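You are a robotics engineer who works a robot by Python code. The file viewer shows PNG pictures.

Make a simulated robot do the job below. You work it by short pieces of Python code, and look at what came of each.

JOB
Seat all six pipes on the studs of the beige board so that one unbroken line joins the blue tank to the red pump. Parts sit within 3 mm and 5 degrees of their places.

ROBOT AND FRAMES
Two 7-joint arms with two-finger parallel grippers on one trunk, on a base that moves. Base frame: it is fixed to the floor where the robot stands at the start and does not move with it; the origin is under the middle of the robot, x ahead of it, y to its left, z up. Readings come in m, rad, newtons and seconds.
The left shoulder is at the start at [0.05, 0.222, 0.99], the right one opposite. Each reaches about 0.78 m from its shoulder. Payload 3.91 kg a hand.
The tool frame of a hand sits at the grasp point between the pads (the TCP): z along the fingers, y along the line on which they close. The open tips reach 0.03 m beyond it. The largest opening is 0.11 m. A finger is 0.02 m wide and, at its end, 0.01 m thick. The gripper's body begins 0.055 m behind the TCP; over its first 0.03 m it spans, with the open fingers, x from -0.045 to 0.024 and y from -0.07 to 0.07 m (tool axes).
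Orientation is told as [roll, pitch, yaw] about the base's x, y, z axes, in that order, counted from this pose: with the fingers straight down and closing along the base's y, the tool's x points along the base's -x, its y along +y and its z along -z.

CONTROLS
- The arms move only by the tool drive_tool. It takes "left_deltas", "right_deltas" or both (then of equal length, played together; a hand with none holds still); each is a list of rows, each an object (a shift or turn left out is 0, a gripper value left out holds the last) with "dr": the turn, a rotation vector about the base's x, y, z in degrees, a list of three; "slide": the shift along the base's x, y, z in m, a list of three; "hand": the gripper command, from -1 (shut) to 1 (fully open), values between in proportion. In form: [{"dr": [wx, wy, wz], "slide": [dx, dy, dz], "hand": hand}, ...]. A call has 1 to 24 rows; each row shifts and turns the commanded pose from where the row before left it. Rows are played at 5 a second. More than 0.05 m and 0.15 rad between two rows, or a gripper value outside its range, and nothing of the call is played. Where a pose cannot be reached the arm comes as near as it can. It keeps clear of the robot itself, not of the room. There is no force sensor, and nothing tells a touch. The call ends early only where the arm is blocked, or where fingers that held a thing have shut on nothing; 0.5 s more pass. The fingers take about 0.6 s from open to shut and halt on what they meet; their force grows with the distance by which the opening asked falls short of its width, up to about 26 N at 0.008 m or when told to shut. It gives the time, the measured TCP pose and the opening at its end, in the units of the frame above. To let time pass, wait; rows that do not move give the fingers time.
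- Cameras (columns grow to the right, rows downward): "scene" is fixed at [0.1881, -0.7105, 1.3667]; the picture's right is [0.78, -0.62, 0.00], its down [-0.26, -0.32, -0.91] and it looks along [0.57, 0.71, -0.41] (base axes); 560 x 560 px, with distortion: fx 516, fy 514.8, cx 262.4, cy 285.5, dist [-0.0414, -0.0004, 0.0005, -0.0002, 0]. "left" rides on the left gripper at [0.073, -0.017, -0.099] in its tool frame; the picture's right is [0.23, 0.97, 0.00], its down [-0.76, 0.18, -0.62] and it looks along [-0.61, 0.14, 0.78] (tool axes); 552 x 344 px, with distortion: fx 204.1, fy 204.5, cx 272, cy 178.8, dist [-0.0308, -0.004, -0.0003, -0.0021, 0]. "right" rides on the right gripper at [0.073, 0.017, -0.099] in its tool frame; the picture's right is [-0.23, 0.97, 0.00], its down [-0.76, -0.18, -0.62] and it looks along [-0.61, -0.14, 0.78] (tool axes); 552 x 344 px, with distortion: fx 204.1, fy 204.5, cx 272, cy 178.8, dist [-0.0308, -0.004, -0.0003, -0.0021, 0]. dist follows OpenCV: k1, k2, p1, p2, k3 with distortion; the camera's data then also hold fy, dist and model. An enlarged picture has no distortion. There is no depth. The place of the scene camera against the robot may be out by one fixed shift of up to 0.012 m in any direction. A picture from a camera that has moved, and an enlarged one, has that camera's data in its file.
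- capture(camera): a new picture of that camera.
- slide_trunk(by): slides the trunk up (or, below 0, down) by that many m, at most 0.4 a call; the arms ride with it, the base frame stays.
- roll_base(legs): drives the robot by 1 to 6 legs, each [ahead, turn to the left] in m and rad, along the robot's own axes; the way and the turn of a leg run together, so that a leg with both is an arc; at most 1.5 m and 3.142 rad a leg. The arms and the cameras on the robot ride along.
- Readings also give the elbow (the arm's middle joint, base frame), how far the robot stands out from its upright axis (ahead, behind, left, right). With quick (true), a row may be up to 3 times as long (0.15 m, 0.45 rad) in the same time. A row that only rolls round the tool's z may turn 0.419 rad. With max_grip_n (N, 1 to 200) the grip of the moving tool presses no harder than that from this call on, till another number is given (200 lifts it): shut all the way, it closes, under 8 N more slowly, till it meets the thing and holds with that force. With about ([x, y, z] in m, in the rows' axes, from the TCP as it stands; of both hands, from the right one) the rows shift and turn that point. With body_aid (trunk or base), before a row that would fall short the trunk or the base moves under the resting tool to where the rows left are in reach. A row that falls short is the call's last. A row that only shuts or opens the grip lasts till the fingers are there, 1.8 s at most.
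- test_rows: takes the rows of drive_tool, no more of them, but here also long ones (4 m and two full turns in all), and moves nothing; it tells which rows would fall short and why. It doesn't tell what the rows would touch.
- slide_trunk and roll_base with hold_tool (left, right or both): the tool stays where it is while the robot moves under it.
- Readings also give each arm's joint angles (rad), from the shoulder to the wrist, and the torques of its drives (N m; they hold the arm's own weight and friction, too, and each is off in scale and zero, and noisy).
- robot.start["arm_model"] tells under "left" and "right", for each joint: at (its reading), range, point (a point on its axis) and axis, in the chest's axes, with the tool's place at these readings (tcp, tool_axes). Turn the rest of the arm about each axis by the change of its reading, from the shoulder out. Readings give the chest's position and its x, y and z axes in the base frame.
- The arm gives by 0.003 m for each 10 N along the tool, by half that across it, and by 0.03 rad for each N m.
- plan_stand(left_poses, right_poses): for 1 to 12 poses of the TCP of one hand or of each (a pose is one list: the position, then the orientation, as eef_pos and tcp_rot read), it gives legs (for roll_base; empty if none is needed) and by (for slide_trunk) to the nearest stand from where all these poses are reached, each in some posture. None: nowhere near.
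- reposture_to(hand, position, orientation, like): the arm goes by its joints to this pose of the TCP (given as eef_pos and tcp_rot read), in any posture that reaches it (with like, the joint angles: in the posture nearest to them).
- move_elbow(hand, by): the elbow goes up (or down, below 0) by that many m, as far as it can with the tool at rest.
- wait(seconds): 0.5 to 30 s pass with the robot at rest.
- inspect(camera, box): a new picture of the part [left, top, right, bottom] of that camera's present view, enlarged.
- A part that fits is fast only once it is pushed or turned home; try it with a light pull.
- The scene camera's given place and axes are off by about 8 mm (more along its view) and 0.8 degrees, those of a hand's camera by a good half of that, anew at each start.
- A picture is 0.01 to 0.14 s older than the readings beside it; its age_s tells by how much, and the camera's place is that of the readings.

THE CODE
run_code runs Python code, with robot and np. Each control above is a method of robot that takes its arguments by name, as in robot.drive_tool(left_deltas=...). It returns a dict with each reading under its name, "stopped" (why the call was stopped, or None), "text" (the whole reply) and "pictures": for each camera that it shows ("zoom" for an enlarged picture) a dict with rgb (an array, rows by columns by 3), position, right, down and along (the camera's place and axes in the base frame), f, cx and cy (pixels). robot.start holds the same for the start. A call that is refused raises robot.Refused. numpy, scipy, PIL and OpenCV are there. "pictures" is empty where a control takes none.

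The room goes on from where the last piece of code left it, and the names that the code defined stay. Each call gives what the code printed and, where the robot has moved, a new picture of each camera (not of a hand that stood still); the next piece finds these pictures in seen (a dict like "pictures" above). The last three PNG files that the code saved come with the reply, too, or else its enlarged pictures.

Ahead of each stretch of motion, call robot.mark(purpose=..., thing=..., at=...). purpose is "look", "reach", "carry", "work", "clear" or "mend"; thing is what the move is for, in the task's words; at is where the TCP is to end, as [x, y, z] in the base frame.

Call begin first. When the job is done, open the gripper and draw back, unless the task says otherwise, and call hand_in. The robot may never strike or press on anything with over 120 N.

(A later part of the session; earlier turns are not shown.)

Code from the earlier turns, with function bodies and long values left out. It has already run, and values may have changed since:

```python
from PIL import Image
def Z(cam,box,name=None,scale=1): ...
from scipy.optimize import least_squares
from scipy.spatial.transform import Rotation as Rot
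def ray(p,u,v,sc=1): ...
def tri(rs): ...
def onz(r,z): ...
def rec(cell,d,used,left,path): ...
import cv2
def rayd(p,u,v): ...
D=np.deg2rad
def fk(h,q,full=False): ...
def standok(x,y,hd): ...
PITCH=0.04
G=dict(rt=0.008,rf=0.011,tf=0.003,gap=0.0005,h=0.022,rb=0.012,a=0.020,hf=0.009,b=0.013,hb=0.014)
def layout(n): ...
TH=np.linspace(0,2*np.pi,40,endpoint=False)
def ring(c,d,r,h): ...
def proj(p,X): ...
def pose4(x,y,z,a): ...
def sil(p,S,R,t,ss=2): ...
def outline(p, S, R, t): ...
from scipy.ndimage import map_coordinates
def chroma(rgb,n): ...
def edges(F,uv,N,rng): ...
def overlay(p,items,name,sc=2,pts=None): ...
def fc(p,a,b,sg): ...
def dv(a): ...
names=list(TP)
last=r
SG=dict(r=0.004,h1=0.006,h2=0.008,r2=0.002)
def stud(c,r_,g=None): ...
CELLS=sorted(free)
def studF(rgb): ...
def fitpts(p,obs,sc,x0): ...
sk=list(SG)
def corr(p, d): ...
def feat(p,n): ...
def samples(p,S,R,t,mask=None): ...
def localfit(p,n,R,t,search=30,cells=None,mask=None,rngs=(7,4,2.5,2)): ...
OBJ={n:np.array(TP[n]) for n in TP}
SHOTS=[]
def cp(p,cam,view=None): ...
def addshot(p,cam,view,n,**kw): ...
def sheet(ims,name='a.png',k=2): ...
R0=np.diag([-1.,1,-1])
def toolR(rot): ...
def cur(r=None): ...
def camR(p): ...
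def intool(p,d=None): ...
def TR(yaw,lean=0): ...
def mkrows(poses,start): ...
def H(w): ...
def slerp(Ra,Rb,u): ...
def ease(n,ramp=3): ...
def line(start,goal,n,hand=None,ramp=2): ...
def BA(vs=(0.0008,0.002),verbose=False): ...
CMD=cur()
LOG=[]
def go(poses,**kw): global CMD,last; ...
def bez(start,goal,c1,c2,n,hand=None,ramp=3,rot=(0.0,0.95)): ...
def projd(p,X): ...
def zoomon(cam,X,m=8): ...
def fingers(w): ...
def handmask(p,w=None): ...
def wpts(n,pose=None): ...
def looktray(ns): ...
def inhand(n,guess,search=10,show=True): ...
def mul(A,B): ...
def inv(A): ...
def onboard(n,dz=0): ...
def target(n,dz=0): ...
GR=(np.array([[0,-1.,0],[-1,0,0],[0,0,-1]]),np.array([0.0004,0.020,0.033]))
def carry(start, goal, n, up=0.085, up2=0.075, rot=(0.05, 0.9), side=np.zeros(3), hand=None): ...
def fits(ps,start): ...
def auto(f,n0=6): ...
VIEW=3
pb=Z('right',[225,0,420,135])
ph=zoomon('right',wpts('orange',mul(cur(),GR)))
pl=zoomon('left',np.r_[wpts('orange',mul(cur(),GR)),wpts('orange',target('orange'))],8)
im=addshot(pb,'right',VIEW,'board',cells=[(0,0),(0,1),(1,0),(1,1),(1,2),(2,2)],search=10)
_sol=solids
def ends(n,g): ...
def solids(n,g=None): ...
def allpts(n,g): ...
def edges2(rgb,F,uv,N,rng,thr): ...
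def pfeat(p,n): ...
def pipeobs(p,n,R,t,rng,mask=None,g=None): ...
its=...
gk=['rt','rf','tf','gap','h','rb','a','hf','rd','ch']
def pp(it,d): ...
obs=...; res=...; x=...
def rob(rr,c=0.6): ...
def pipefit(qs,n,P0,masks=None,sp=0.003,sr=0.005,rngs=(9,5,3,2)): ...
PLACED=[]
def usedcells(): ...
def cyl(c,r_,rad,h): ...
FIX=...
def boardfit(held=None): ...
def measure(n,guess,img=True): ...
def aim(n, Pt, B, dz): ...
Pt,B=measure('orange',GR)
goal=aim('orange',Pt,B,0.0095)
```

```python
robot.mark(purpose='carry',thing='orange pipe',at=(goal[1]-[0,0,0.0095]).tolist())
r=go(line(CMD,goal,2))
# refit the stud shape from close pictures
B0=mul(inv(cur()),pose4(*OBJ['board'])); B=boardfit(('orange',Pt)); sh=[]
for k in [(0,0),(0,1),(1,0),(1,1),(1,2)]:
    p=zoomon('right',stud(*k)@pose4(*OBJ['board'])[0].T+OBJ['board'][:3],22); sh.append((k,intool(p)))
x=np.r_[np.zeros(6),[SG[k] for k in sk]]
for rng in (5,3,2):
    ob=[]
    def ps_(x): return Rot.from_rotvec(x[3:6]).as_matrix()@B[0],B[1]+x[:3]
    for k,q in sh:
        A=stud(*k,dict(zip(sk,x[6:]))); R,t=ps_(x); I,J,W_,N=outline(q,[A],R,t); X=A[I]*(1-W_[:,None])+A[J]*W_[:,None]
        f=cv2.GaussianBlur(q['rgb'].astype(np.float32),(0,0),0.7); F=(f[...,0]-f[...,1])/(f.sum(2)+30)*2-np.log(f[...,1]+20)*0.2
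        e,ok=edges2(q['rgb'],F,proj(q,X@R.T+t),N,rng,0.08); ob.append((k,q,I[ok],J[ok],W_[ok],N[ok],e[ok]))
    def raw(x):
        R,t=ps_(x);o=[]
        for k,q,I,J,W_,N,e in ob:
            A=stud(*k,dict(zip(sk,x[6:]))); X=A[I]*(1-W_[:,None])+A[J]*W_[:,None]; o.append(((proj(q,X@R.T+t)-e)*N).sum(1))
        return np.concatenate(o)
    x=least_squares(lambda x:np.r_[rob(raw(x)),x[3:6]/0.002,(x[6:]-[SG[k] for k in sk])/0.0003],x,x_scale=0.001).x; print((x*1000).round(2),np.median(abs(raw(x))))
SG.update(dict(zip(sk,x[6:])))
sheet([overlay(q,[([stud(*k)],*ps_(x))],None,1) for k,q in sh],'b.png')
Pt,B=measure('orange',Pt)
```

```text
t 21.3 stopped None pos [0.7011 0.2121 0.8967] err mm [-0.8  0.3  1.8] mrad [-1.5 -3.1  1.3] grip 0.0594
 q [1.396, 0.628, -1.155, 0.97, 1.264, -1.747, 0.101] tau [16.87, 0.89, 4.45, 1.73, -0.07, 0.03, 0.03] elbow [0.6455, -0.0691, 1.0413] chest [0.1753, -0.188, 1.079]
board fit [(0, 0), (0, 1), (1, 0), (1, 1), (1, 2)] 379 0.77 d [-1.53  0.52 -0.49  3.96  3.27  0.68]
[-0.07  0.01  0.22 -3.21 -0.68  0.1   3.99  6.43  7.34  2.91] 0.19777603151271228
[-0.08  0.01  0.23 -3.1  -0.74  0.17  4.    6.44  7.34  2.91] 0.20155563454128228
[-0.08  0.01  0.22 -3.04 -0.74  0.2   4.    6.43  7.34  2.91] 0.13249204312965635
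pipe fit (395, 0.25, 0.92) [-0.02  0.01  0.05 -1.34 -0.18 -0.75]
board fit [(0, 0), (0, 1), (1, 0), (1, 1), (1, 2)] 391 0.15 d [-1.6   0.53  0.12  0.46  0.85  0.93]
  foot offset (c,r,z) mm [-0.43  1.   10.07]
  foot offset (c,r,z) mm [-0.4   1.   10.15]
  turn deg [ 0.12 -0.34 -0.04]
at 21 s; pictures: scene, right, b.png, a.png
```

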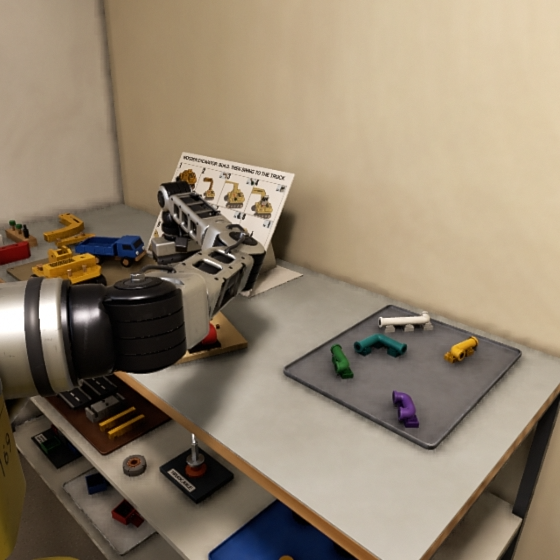

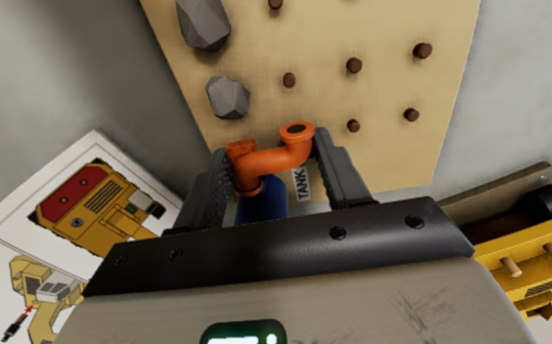

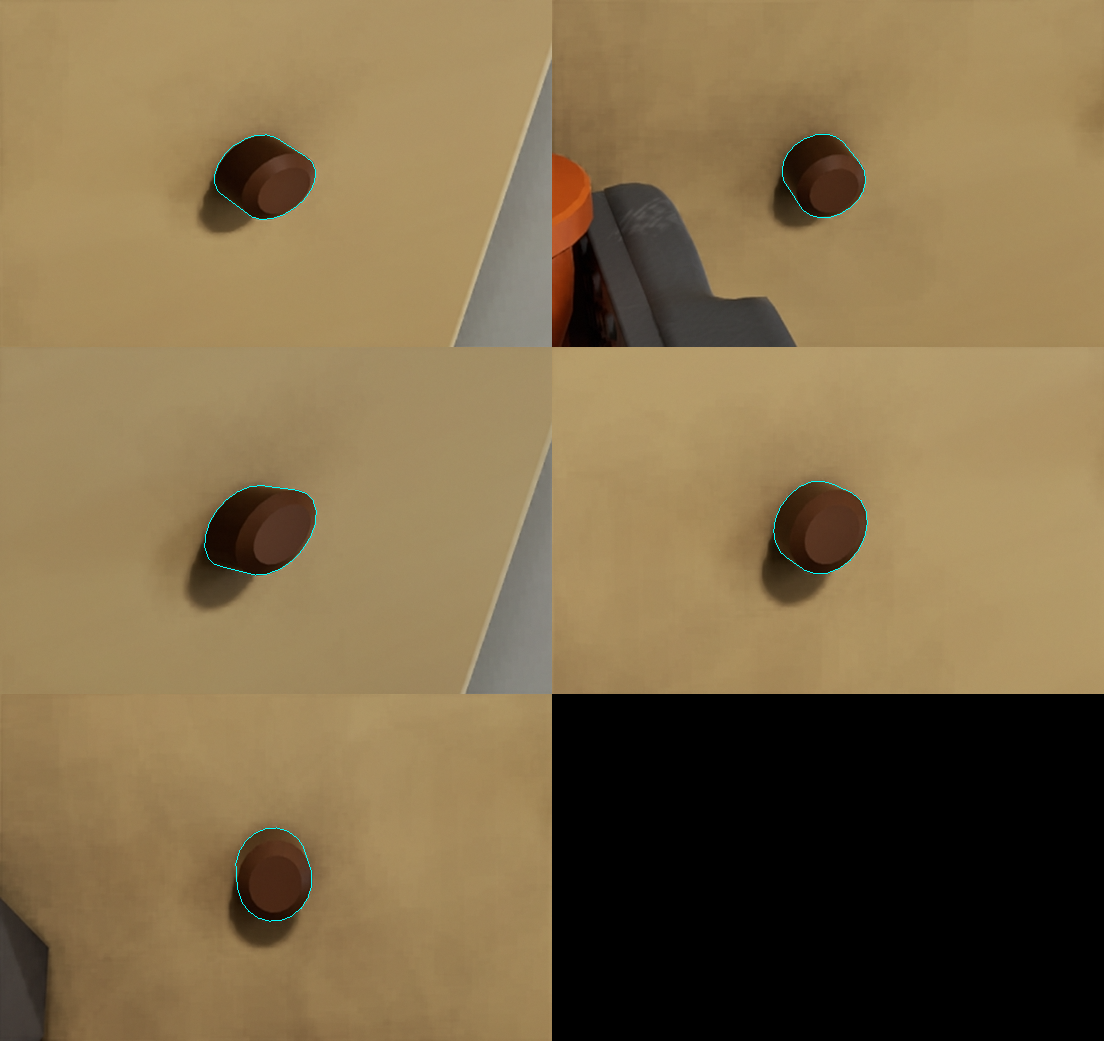

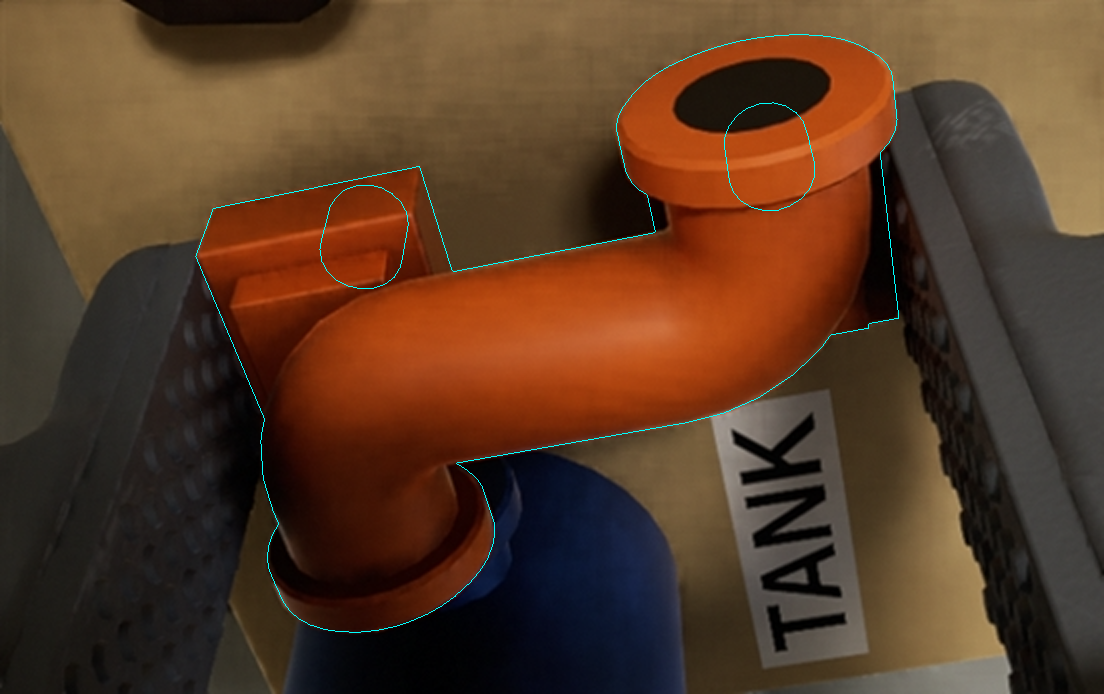

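```python
def aimt(n,Pt,B,dz):
    # shift only
    cs=np.array([np.r_[c,0] for c,_,_ in layout(n)]).mean(0); T=mul(B,onboard(n,dz)); d=(T[0]@cs+T[1])-(Pt[0]@cs+Pt[1])
    return CMD[0],CMD[1]+cur()[0]@d
ps=[(*aimt('orange',Pt,B,dz),None) for dz in (0.008,0.0045,0.001,-0.001)]
robot.mark(purpose='work',thing='orange pipe',at=ps[-1][1].tolist())
r=go(ps); Pt,B=measure('orange',Pt)
```

```text
t 22.4 stopped None pos [0.7005 0.2111 0.887 ] err mm [-0.3 -0.5  3.2] mrad [-0.6  0.8  3.3] grip 0.0594
 q [1.375, 0.628, -1.154, 0.97, 1.26, -1.728, 0.099] tau [15.55, 0.61, 3.89, 1.05, -0.16, 0.26, 0.03] elbow [0.6439, -0.0674, 1.0378] chest [0.1749, -0.1886, 1.0791]
pipe fit (382, 0.26, 0.94) [-0.09 -0.    0.2   1.79 -0.82  1.06]
board fit [(0, 0), (0, 1), (1, 0), (1, 1), (1, 2)] 429 0.21 d [-0.78 -0.11  0.29 -0.21  0.54  0.65]
  foot offset (c,r,z) mm [-0.23 -0.1   0.36]
  foot offset (c,r,z) mm [-0.23 -0.1   0.38]
  turn deg [ 0.03 -0.31 -0.  ]
at 22 s; pictures: scene, right, a.png
```

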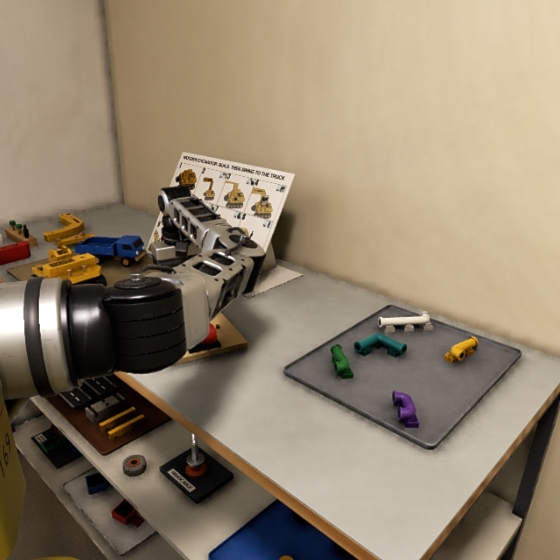

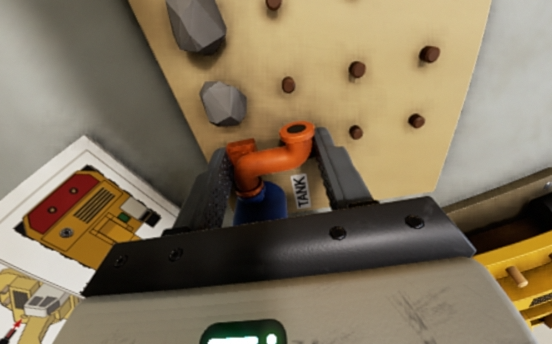

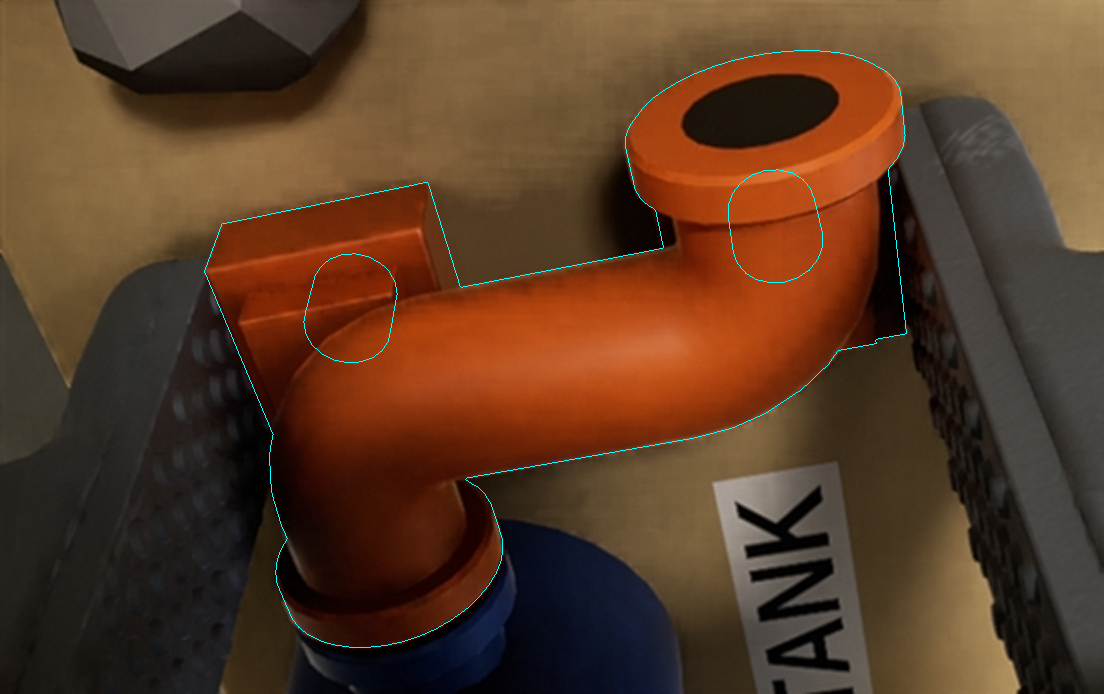

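```python
def up(dz,hand=None): return (CMD[0],CMD[1]+[0,0,dz],hand)
robot.mark(purpose='work',thing='orange pipe',at=cur()[1].tolist())
r=go([up(-0.0035)]); Pt,B=measure('orange',Pt,False)
r=go([up(0.004),up(0.0072)]); Pt,B=measure('orange',Pt)
```

```text
t 22.8 stopped None pos [0.7005 0.211  0.887 ] err mm [-0.3 -0.6  6.7] mrad [4.  2.8 3.3] grip 0.0594
 q [1.374, 0.63, -1.152, 0.974, 1.26, -1.724, 0.099] tau [10.04, -0.12, 2.43, 0.84, 0.02, 0.25, 0.08] elbow [0.6471, -0.0687, 1.0403] chest [0.1748, -0.19, 1.0783]
pipe fit (380, 0.26, 0.94) [-0.01 -0.02  0.03  0.85 -0.77  0.58]
board fit [(0, 0), (0, 1), (1, 0), (1, 1), (1, 2)] 431 0.21 d [-0.81 -0.04  0.2  -0.76  0.44  0.46]
  foot offset (c,r,z) mm [-0.27 -0.08  0.27]
  foot offset (c,r,z) mm [-0.24 -0.08  0.23]
  turn deg [-0.06 -0.04 -0.05]
t 23.4 stopped None pos [0.7004 0.211  0.8872] err mm [-0.4 -0.6 -0.3] mrad [-1.1 -1.1  1.3] grip 0.0594
 q [1.375, 0.63, -1.152, 0.977, 1.258, -1.731, 0.105] tau [17.46, 0.98, 4.28, 1.86, -0.08, -0.13, 0.1] elbow [0.6451, -0.0695, 1.0371] chest [0.1767, -0.1899, 1.0775]
pipe fit (371, 0.24, 0.95) [ 0.03  0.05 -0.04 -0.11  0.95 -0.13]
board fit [(0, 0), (0, 1), (1, 0), (1, 1), (1, 2)] 427 0.14 d [-0.75 -0.05  0.18 -0.15  0.03  1.71]
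  foot offset (c,r,z) mm [-0.15 -0.06  0.41]
  foot offset (c,r,z) mm [-0.09 -0.07  0.54]
  turn deg [ 0.18 -0.35 -0.08]
at 23 s; pictures: scene, a.png
```

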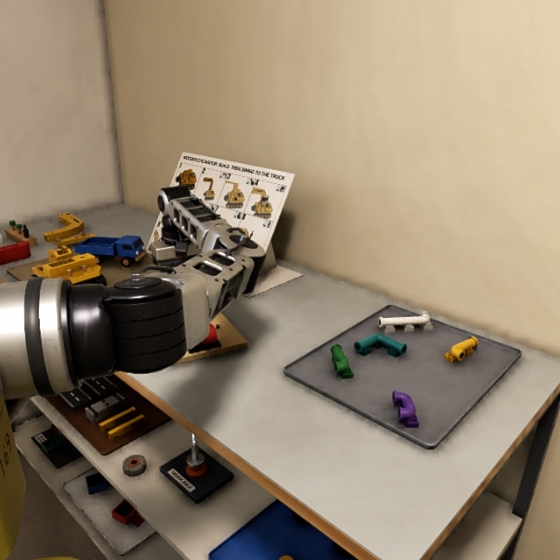

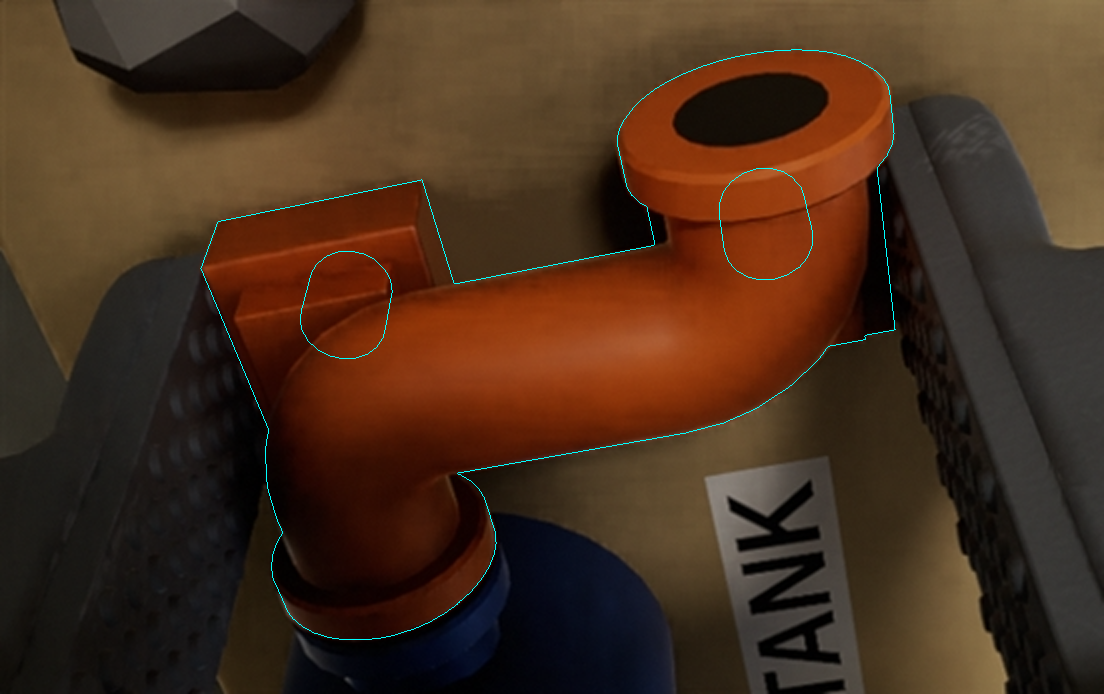

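```python
r=go([up(0.0013)]); Pt,B=measure('orange',Pt,False)
```

```text
t 24.1 stopped None pos [0.6988 0.2119 0.8897] err mm [-2.   0.3  0.9] mrad [-1.5 -3.1  3.3] grip 0.0594
 q [1.381, 0.628, -1.152, 0.979, 1.257, -1.738, 0.106] tau [17.21, 1.43, 4.65, 2.04, 0.07, -0.01, 0.05] elbow [0.6445, -0.0672, 1.039] chest [0.1768, -0.19, 1.0777]
pipe fit (393, 0.25, 0.95) [ 0.03 -0.01 -0.12 -1.   -1.21 -0.45]
board fit [(0, 0), (0, 1), (1, 0), (1, 1), (1, 2)] 424 0.16 d [-1.2   1.23  0.5   0.35  0.42  0.05]
  foot offset (c,r,z) mm [-0.19 -0.49  3.35]
  foot offset (c,r,z) mm [-0.17 -0.49  3.5 ]
  turn deg [ 0.21 -0.25 -0.04]
at 24 s; pictures: scene, right, 203_zoom.png, 204_zoom.png, 205_zoom.png
```

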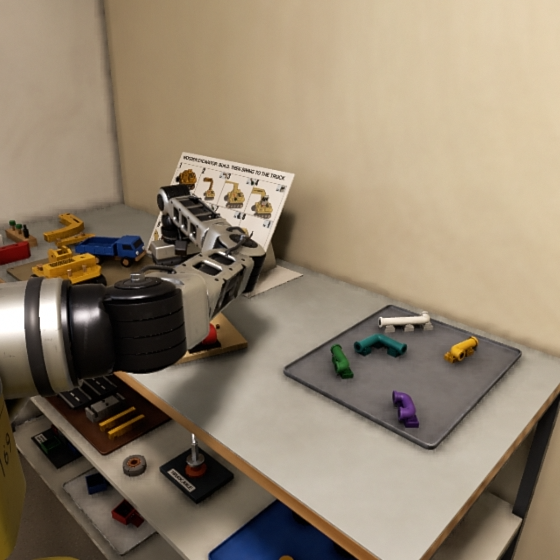

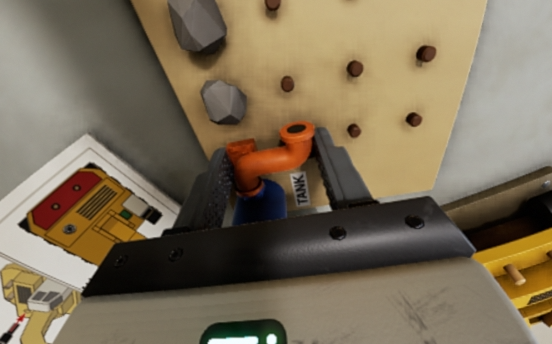

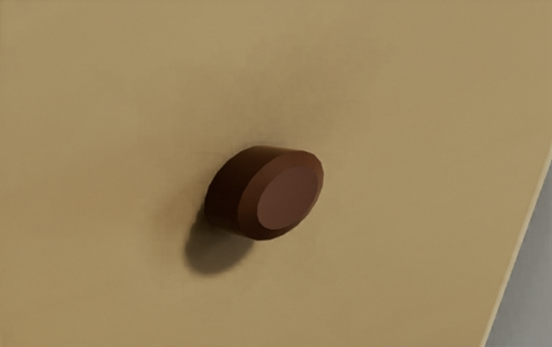

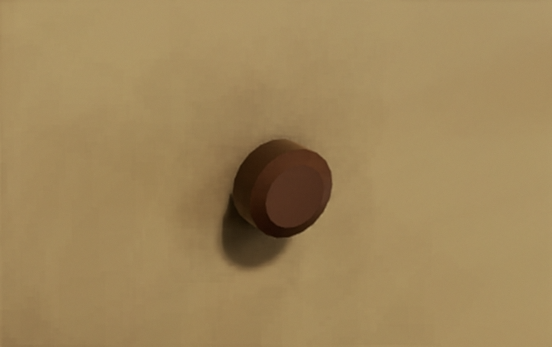

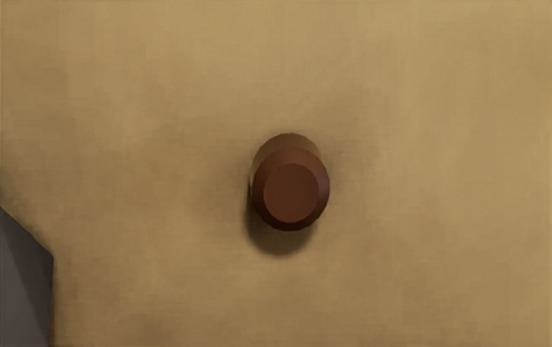

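```python
robot.mark(purpose='mend',thing='orange pipe',at=[0.7005,0.211,0.887])
z0=-0.004
r=go([up(z0+dz) for dz in (0.012,0.012,0.007,0.002,-0.003,-0.007,-0.007)]); Pt,B=measure('orange',Pt,False)
robot.mark(purpose='work',thing='orange pipe',at=[0.7005,0.211,0.887])
r=go([up(0.007+dz) for dz in (-0.001,0.0018,0.0018,0.0018)]); Pt,B=measure('orange',Pt)
```

```text
t 25.5 stopped None pos [0.7005 0.21   0.8864] err mm [-0.3 -1.6  8.6] mrad [3.7 1.9 1.3] grip 0.0594
 q [1.367, 0.632, -1.141, 0.977, 1.255, -1.728, 0.101] tau [8.95, -0.5, 1.61, 0.58, 0.14, 0.09, 0.07] elbow [0.6467, -0.0706, 1.0372] chest [0.1733, -0.1889, 1.0779]
pipe fit (386, 0.26, 0.94) [-0.01 -0.04  0.05 -0.7   0.51 -0.17]
board fit [(0, 0), (0, 1), (1, 0), (1, 1), (1, 2)] 431 0.24 d [-0.47 -0.42  0.86 -0.3   2.12  1.28]
  foot offset (c,r,z) mm [ 0.43 -0.23  0.47]
  foot offset (c,r,z) mm [ 0.48 -0.23  0.38]
  turn deg [-0.14  0.04 -0.07]
t 26.4 stopped None pos [0.7003 0.2102 0.8865] err mm [-0.5 -1.4 -0.1] mrad [ 0.1 -0.4  1.3] grip 0.0594
 q [1.37, 0.63, -1.143, 0.983, 1.251, -1.735, 0.106] tau [16.01, 1.12, 4.28, 1.43, 0.04, -0.05, 0.03] elbow [0.6471, -0.0706, 1.0376] chest [0.176, -0.1893, 1.0788]
pipe fit (387, 0.26, 0.95) [-0.05  0.    0.08  0.34 -0.46  0.1 ]
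board fit [(0, 0), (0, 1), (1, 0), (1, 1), (1, 2)] 429 0.24 d [-0.54 -0.34  0.97 -2.35  1.02  1.8 ]
  foot offset (c,r,z) mm [ 0.39 -0.31  0.48]
  foot offset (c,r,z) mm [ 0.42 -0.31  0.6 ]
  turn deg [ 0.17 -0.17 -0.05]
at 26 s; pictures: scene, right, a.png
```

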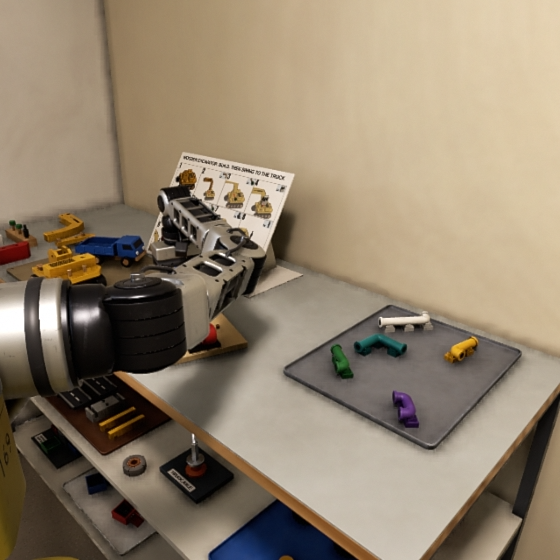

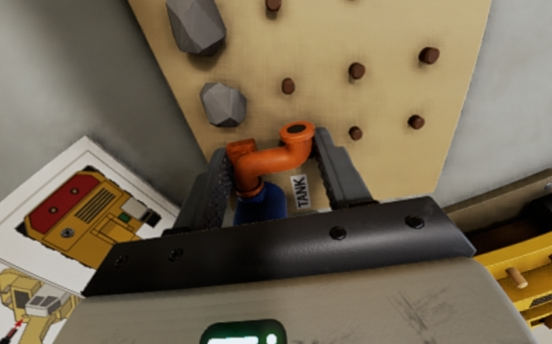

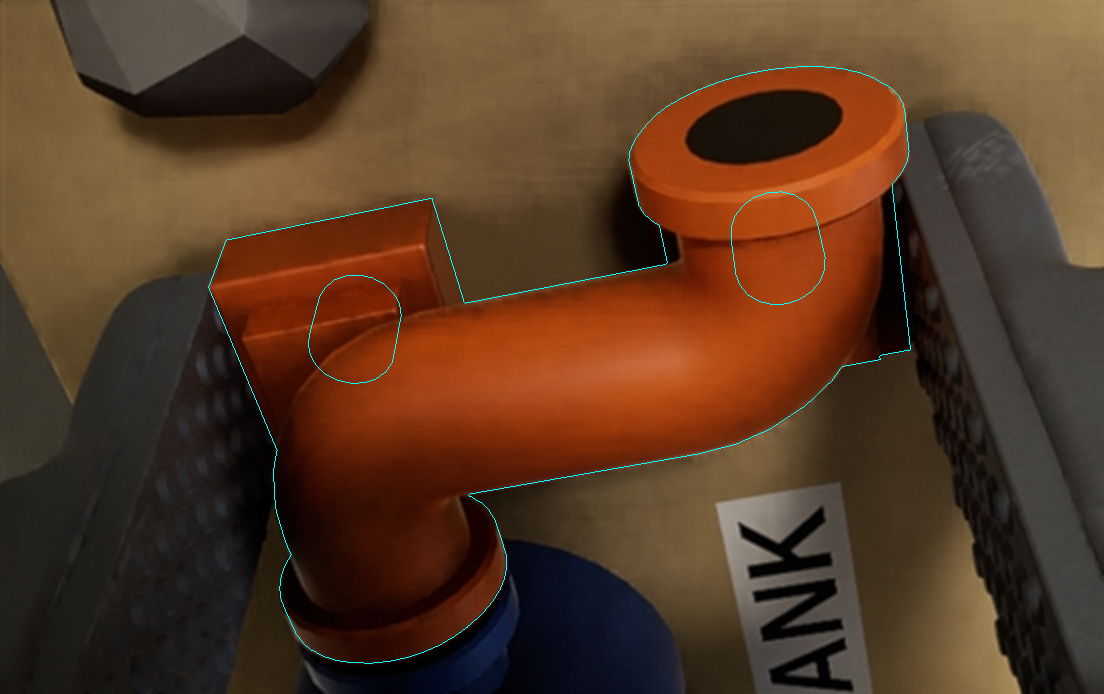

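```python
def force(r,ref):
    P_,Rt,pts,axs=fk('right',r['right_joint angles'],True); J=np.cross(axs,P_-pts); dt=np.array(r['right_joint torques'])-ref
    return float(J[:,2]@dt/(J[:,2]@J[:,2]))
ref=np.mean([LOG[i][1]['right_joint torques'] for i in (3,7)],0)
print([round(force(l[1],ref),1) for l in LOG[2:]])
import io,contextlib
def quiet(f,*a,**k):
    with contextlib.redirect_stdout(io.StringIO()): return f(*a,**k)
for i in range(3):
    r=go([up(0.0007),up(0.0007)]); Pt,B=quiet(measure,'orange',Pt); rel=mul(inv(B),Pt); h=(rel[0]@[0.02,0,0]+rel[1])[2]
    print('pull N',round(force(r,ref),1),'height mm',round(h*1000,2))
    if force(r,ref)>1.5 or h>0.001: break
```

```text
[-0.7, -0.4, -3.0, -12.6, 0.5, 0.4, -15.0, -1.9]
t 26.9 stopped None pos [0.6986 0.2118 0.8874] err mm [-2.2  0.2  0.1] mrad [ 0.1 -0.4  3.3] grip 0.0594
 q [1.372, 0.63, -1.143, 0.983, 1.251, -1.737, 0.106] tau [16.96, 1.3, 4.48, 1.58, 0.01, -0.12, 0.03] elbow [0.6471, -0.0706, 1.0376] chest [0.176, -0.1892, 1.0789]
pull N -0.2 height mm 1.12
at 27 s; pictures: scene, a.png
```

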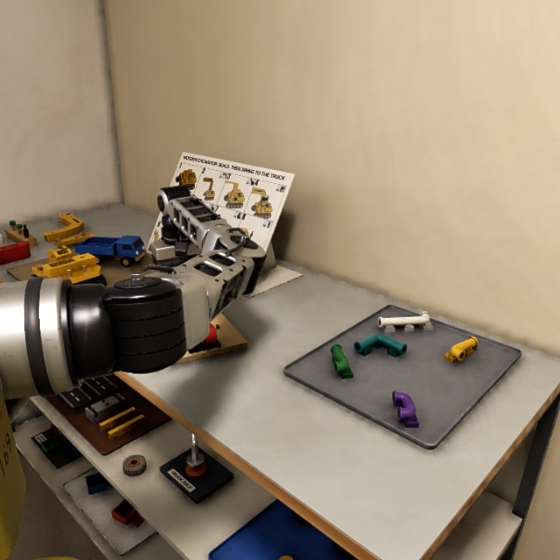

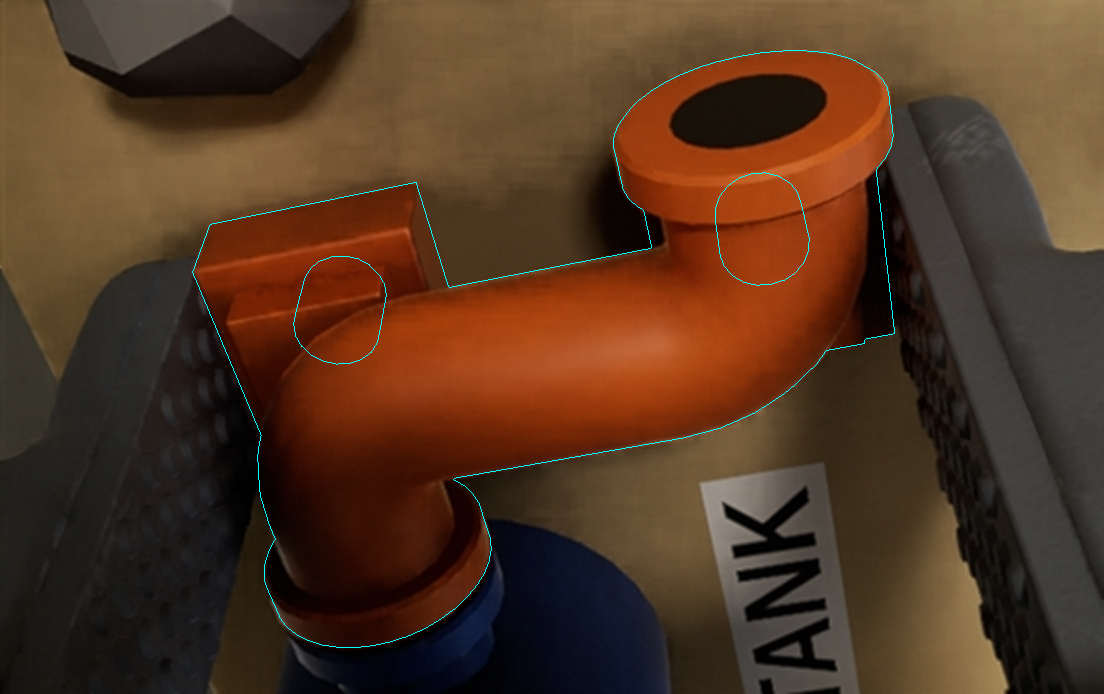

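```python
def hgt(n):
    global Pt,B
    Pt,B=quiet(measure,n,Pt); rel=mul(inv(B),Pt); T=onboard(n)
    return [((rel[0]@np.r_[c,0]+rel[1]-T[0]@np.r_[c,0]-T[1])*1000).round(2).tolist() for c,_,_ in layout(n)]
r=go([up(-0.007),up(-0.014),up(-0.016),up(-0.016)]); print(round(force(r,ref),1),hgt('orange'),Pt[1])
slip=0.033-Pt[1][2]
r=go([up(0.010-slip),up(0.0162-slip),up(0.0162-slip),up(0.0162-slip)]); print(round(force(r,ref),1),hgt('orange'),Pt[1])
```

```text
t 27.8 stopped None pos [0.7002 0.2113 0.8872] err mm [-0.6 -0.3 15.9] mrad [ 8.5 -4.4  1.3] grip 0.0596
 q [1.363, 0.63, -1.136, 0.977, 1.246, -1.724, 0.103] tau [3.33, -0.93, -0.55, 0.23, 0.35, 0.7, 0.12] elbow [0.646, -0.0694, 1.0362] chest [0.1738, -0.1917, 1.0795]
-25.2 [[0.25, -0.31, 0.22], [0.29, -0.31, 0.13]] [-0.00013484  0.01979265  0.03292287]
t 28.7 stopped None pos [0.6992 0.2115 0.8866] err mm [-1.6 -0.1 -0.8] mrad [-0.1 -1.4  4.3] grip 0.0594
 q [1.367, 0.63, -1.134, 0.984, 1.246, -1.738, 0.105] tau [16.7, 0.86, 4.51, 1.41, 0.0, -0.2, 0.06] elbow [0.6439, -0.072, 1.0374] chest [0.1756, -0.1901, 1.0775]
-0.7 [[0.48, -0.52, 1.25], [0.44, -0.52, 1.07]] [-2.45009029e-05  1.98518258e-02  3.26726848e-02]
at 29 s; pictures: scene, a.png
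```

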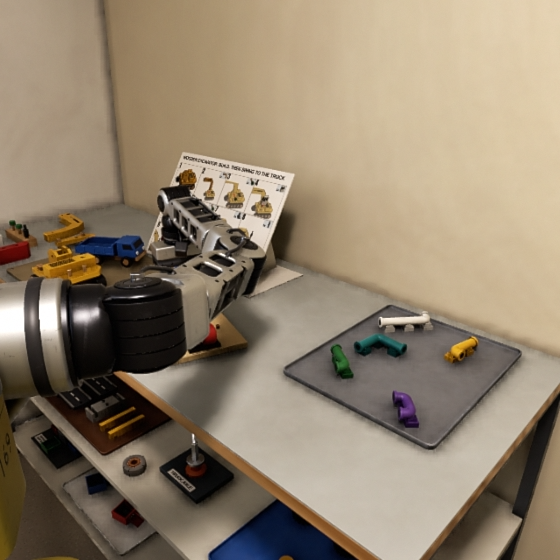

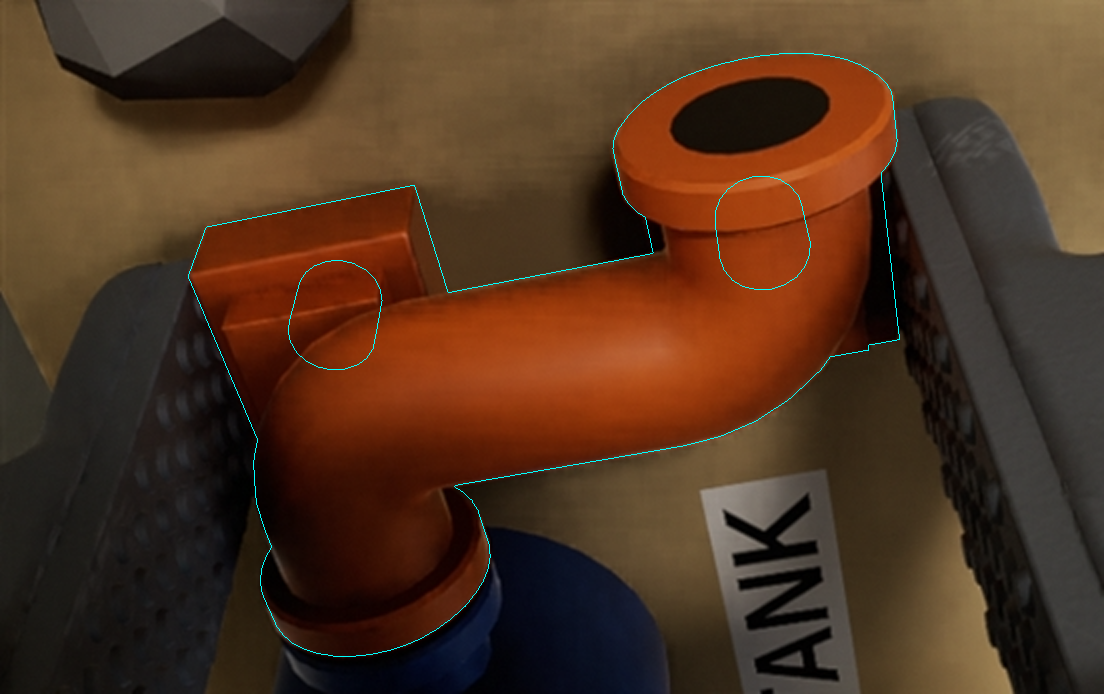

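```python
def grasp(n,along,flip,lean=0,d=0.0213):
    # tool pose in the pipe frame for a grip across the tube
    p=np.r_[along,G['h']]; R=TR(D(flip),D(lean)); return R,p-R@[0,0,d]
GP={'green':grasp('green',[0.016,0],180),'yellow':grasp('yellow',[0.016,0],180,8,0.0226),'white':grasp('white',[0.04,0],180,-10,0.0228),'teal':grasp('teal',[0.04,-0.023],90),'purple':(TR(D(-90)),np.array([0.02,0,0.0322]))}
for n in GP:
    a=mul(pose4(*OBJ[n]),GP[n]); b=mul(target(n),GP[n]); print(n,a[1].round(3),np.rad2deg(Rot.from_matrix(a[0]@R0).as_euler('xyz')).round(1),b[1].round(3),np.rad2deg(Rot.from_matrix(b[0]@R0).as_euler('xyz')).round(1))
robot.mark(purpose='clear',thing='orange pipe',at=(CMD[1]+[0,0,0.04]).tolist())
r=go([up(-0.004),up(-0.004,H(0.069)),up(0.012),up(0.04)]); PLACED.append('orange')
def checkplaced(ns,img='b.png'):
    B=boardfit(); ims=[]
    for n in ns:
        g=mul(B,onboard(n)); p=zoomon('right',wpts(n,mul(cur(),g)),6); o=pipefit([intool(p)],n,g,[handmask(p)]); rel=mul(inv(B),o['P']); T=onboard(n)
        print(n,o['q'],[((rel[0]@np.r_[c,0]+rel[1]-T[0]@np.r_[c,0]-T[1])*1000).round(1).tolist() for c,_,_ in layout(n)],np.rad2deg(Rot.from_matrix(rel[0]@T[0].T).as_rotvec()).round(1))
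        ims.append(overlay(intool(p),[(solids(n),*g)],None,1))
    sheet(ims,img)
checkplaced(['orange'])
def pickpath(n,w,n0=12,**kw):
    goal=mul(pose4(*OBJ[n]),GP[n]); pre=(goal[0],goal[1]+[0,0,0.012])
    def f(k):
        ps=carry(CMD,goal,k,hand=H(w),**kw); return ps
    return auto(f,n0),goal
ps,goal=pickpath('green',0.038,15,up=0.03,up2=0.095,rot=(0.05,0.8))
print(np.array([p[1] for p in ps]).round(3)); print(robot.test_rows(right_deltas=mkrows(ps,CMD))['text'])
```

```text
green [ 0.782 -0.194  0.883] [ 0.  0. 62.] [0.668 0.16  0.894] [ 0.   0.  76.8]
yellow [ 0.981 -0.305  0.885] [ 0.  -8.  -6.2] [0.629 0.166 0.895] [ 0.  -8.  76.8]
white [ 0.988 -0.177  0.885] [  0.   10.  146.6] [0.586 0.159 0.895] [ 0.  10.  76.8]
teal [ 0.894 -0.207  0.883] [ 0.  0. 91.] [0.649 0.075 0.894] [ 0.   0.  76.8]
purple [ 0.765 -0.35   0.876] [  0.    0.  -40.2] [0.623 0.228 0.886] [ 0.   0.  76.8]
t 30.2 stopped None pos [0.7011 0.2118 0.9281] err mm [0.3 0.2 0.7] mrad [-0.1 -1.4  4.3] grip 0.0693
 q [1.456, 0.621, -1.155, 0.963, 1.279, -1.803, 0.103] tau [16.86, 0.12, 4.5, 1.32, -0.06, 0.07, 0.03] elbow [0.6467, -0.0646, 1.0571] chest [0.1759, -0.1897, 1.0783]
board fit [(0, 0), (0, 1), (1, 0), (1, 1), (1, 2)] 318 0.14 d [-1.27 -0.99  0.98 -1.13  1.52 -0.73]
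orange (414, 0.24, 0.91) [[0.2, -0.3, -0.1], [0.3, -0.3, -0.0]] [ 0.1 -0.2 -0.1]
[[ 0.701  0.209  0.935]
 [ 0.705  0.193  0.944]
 [ 0.71   0.164  0.951]
 [ 0.718  0.126  0.957]
 [ 0.726  0.087  0.961]
 [ 0.733  0.049  0.964]
 [ 0.741  0.01   0.966]
 [ 0.749 -0.028  0.966]
 [ 0.757 -0.067  0.965]
 [ 0.764 -0.105  0.961]
 [ 0.772 -0.143  0.951]
 [ 0.779 -0.176  0.932]
 [ 0.782 -0.191  0.908]
 [ 0.782 -0.194  0.89 ]
 [ 0.782 -0.194  0.883]]
every row is in reach
at 30 s; pictures: scene, right, b.png
```

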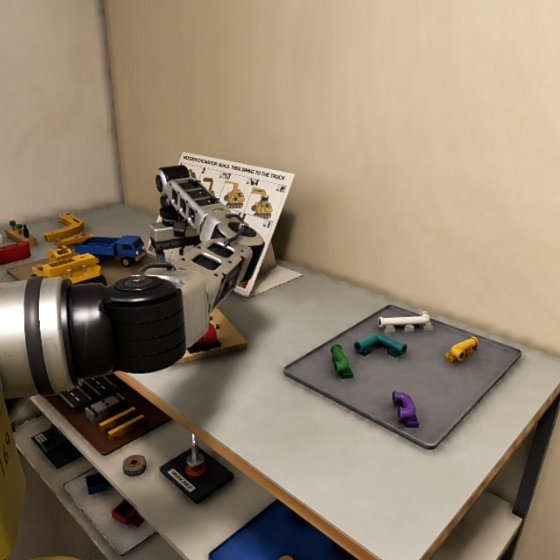

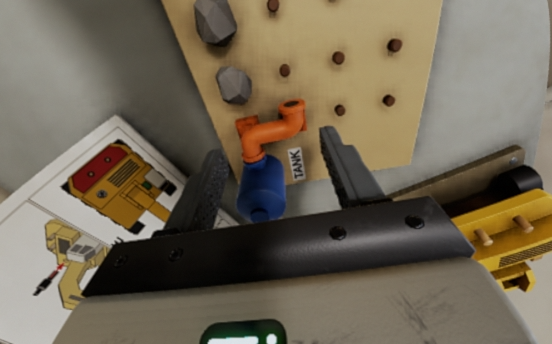

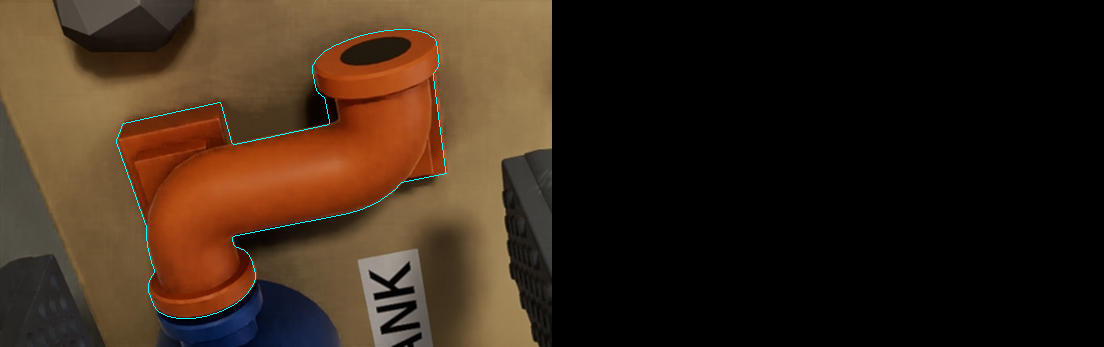

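```python
def afterpick(n):
    global Pt
    g=mul(inv(cur()),pose4(*OBJ[n])); p=zoomon('right',wpts(n),6); o=pipefit([intool(p)],n,g,[handmask(p)] if n!='purple' else None); Pt=o['P']
    print('held',o['q'],(o['x']*1000).round(1),'vs plan mm',((Pt[1]-inv(GP[n])[1])*1000).round(1),np.rad2deg(Rot.from_matrix(Pt[0]@GP[n][0]).as_rotvec()).round(2))
    overlay(intool(p),[(solids(n),*Pt)],'a.png',2)
robot.mark(purpose='reach',thing='green pipe',at=goal[1].tolist())
r=go(ps+[(*goal,None),(*goal,-1)]); afterpick('green')
```

```text
t 34.0 stopped None pos [ 0.7816 -0.194   0.884 ] err mm [-0.6 -0.1  0.6] mrad [ 4.5 -0.1  4.3] grip 0.0146
 q [1.239, 1.979, -1.384, 1.85, 1.665, -1.419, -0.049] tau [1.67, 3.8, 5.89, -0.84, 0.06, -0.06, 0.04] elbow [0.6187, -0.4291, 1.1149] chest [0.175, -0.1881, 1.0784]
held (155, 0.24, 0.9) [-1.   0.2 -0.2 -0.3  5.9 -2.2] vs plan mm [-1.1 -0.4  0.5] [0.1  0.57 0.12]
at 34 s; pictures: scene, right, a.png
```

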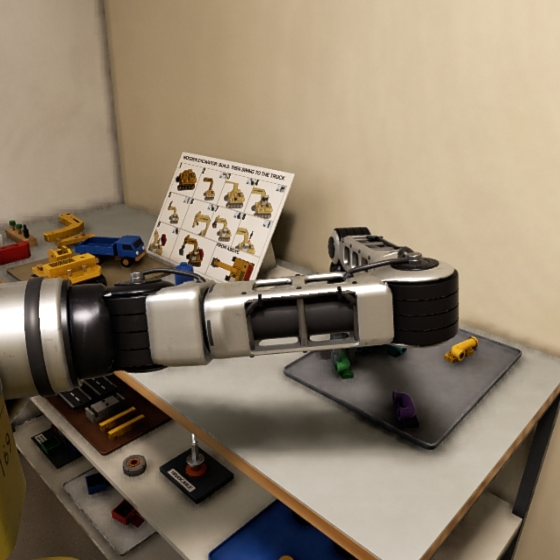

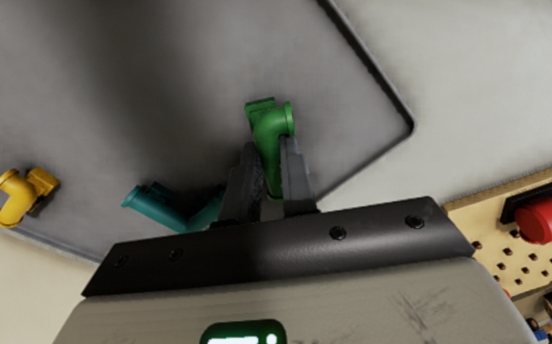

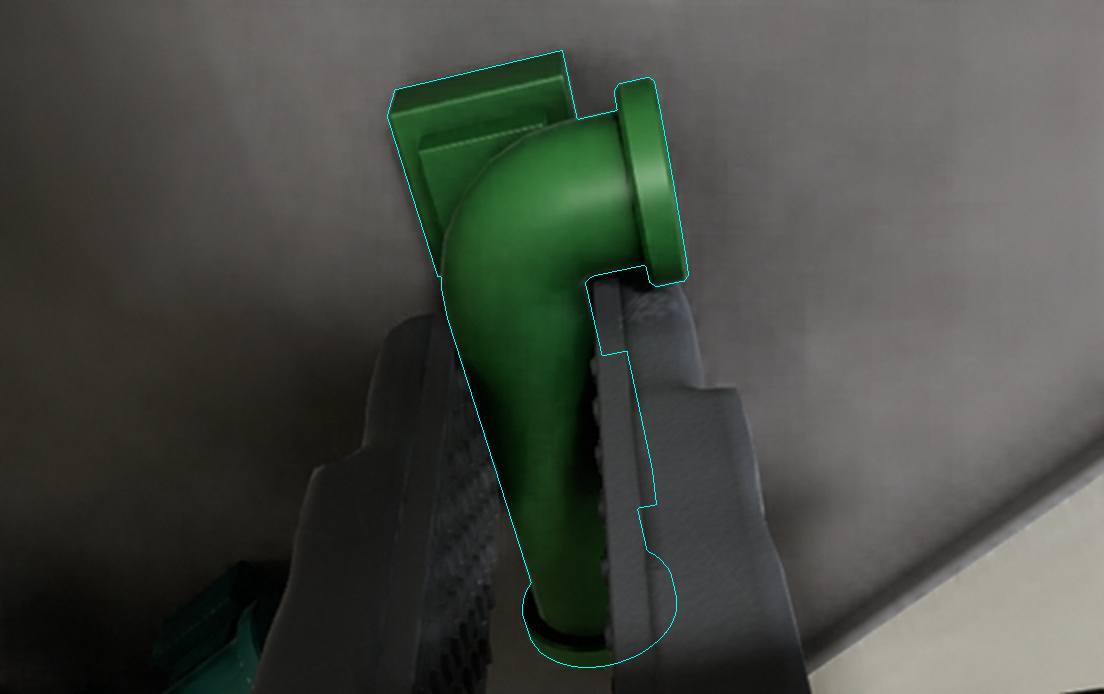

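```python
_hm=handmask
def handmask(p,w=None):
    w=last['right_grip_width'] if w is None else w; S=fingers(w)
    if w<0.022: S=S[2:]
    return cv2.dilate(sil(intool(p),S,np.eye(3),np.zeros(3),1),np.ones((7,7),np.uint8))
def carryto(n,n0=13,dz=0.023,**kw):
    global Pt,B
    goal=mul(target(n,dz),inv(Pt)); Rg=mul(target(n),GP[n])[0]; cs=np.array([np.r_[c,0] for c,_,_ in layout(n)]).mean(0); T=target(n,dz)
    goal=(Rg,T[0]@cs+T[1]-Rg@(Pt[0]@cs+Pt[1]))
    ps=auto(lambda k:carry(CMD,goal,k,**kw),n0); print(np.array([p[1] for p in ps]).round(3).tolist())
    tr=robot.test_rows(right_deltas=mkrows(ps,CMD))['text']; print(tr)
    if not tr.startswith('every'): return
    robot.mark(purpose='carry',thing=n+' pipe',at=(goal[1]-[0,0,dz]).tolist()); r=go(ps)
    if not r['stopped']: Pt,B=measure(n,Pt)
carryto('green',14,up=0.08,up2=0.06)
```

```text
[[0.782, -0.194, 0.891], [0.781, -0.189, 0.91], [0.774, -0.17, 0.933], [0.763, -0.136, 0.949], [0.751, -0.099, 0.959], [0.739, -0.061, 0.965], [0.727, -0.023, 0.968], [0.715, 0.015, 0.969], [0.702, 0.053, 0.968], [0.69, 0.091, 0.964], [0.678, 0.128, 0.955], [0.67, 0.152, 0.94], [0.668, 0.159, 0.924], [0.668, 0.159, 0.917]]
every row is in reach
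t 37.2 stopped None pos [0.6682 0.1592 0.9147] err mm [ 0.3  0.2 -2.3] mrad [1.4 1.7 1.8] grip 0.0146
 q [1.403, 0.846, -1.218, 1.388, 1.419, -1.77, 0.326] tau [14.08, 1.68, 5.6, 0.92, 0.08, 0.02, 0.01] elbow [0.6768, -0.1262, 1.0521] chest [0.1754, -0.1893, 1.0793]
pipe fit (203, 0.23, 0.91) [ 0.04  0.02 -0.01  0.56 -2.29  0.62]
board fit [(0, 0), (0, 1), (1, 0), (1, 1), (2, 0), (2, 1), (3, 0), (3, 1), (3, 2), (3, 3)] 641 0.22 d [-0.79 -0.18  1.9  -2.47 -0.1  -1.98]
  foot offset (c,r,z) mm [ 0.53  0.04 22.49]
  foot offset (c,r,z) mm [ 0.53 -0.08 22.76]
  turn deg [ 0.16 -0.38 -0.17]
at 37 s; pictures: scene, right, a.png
```

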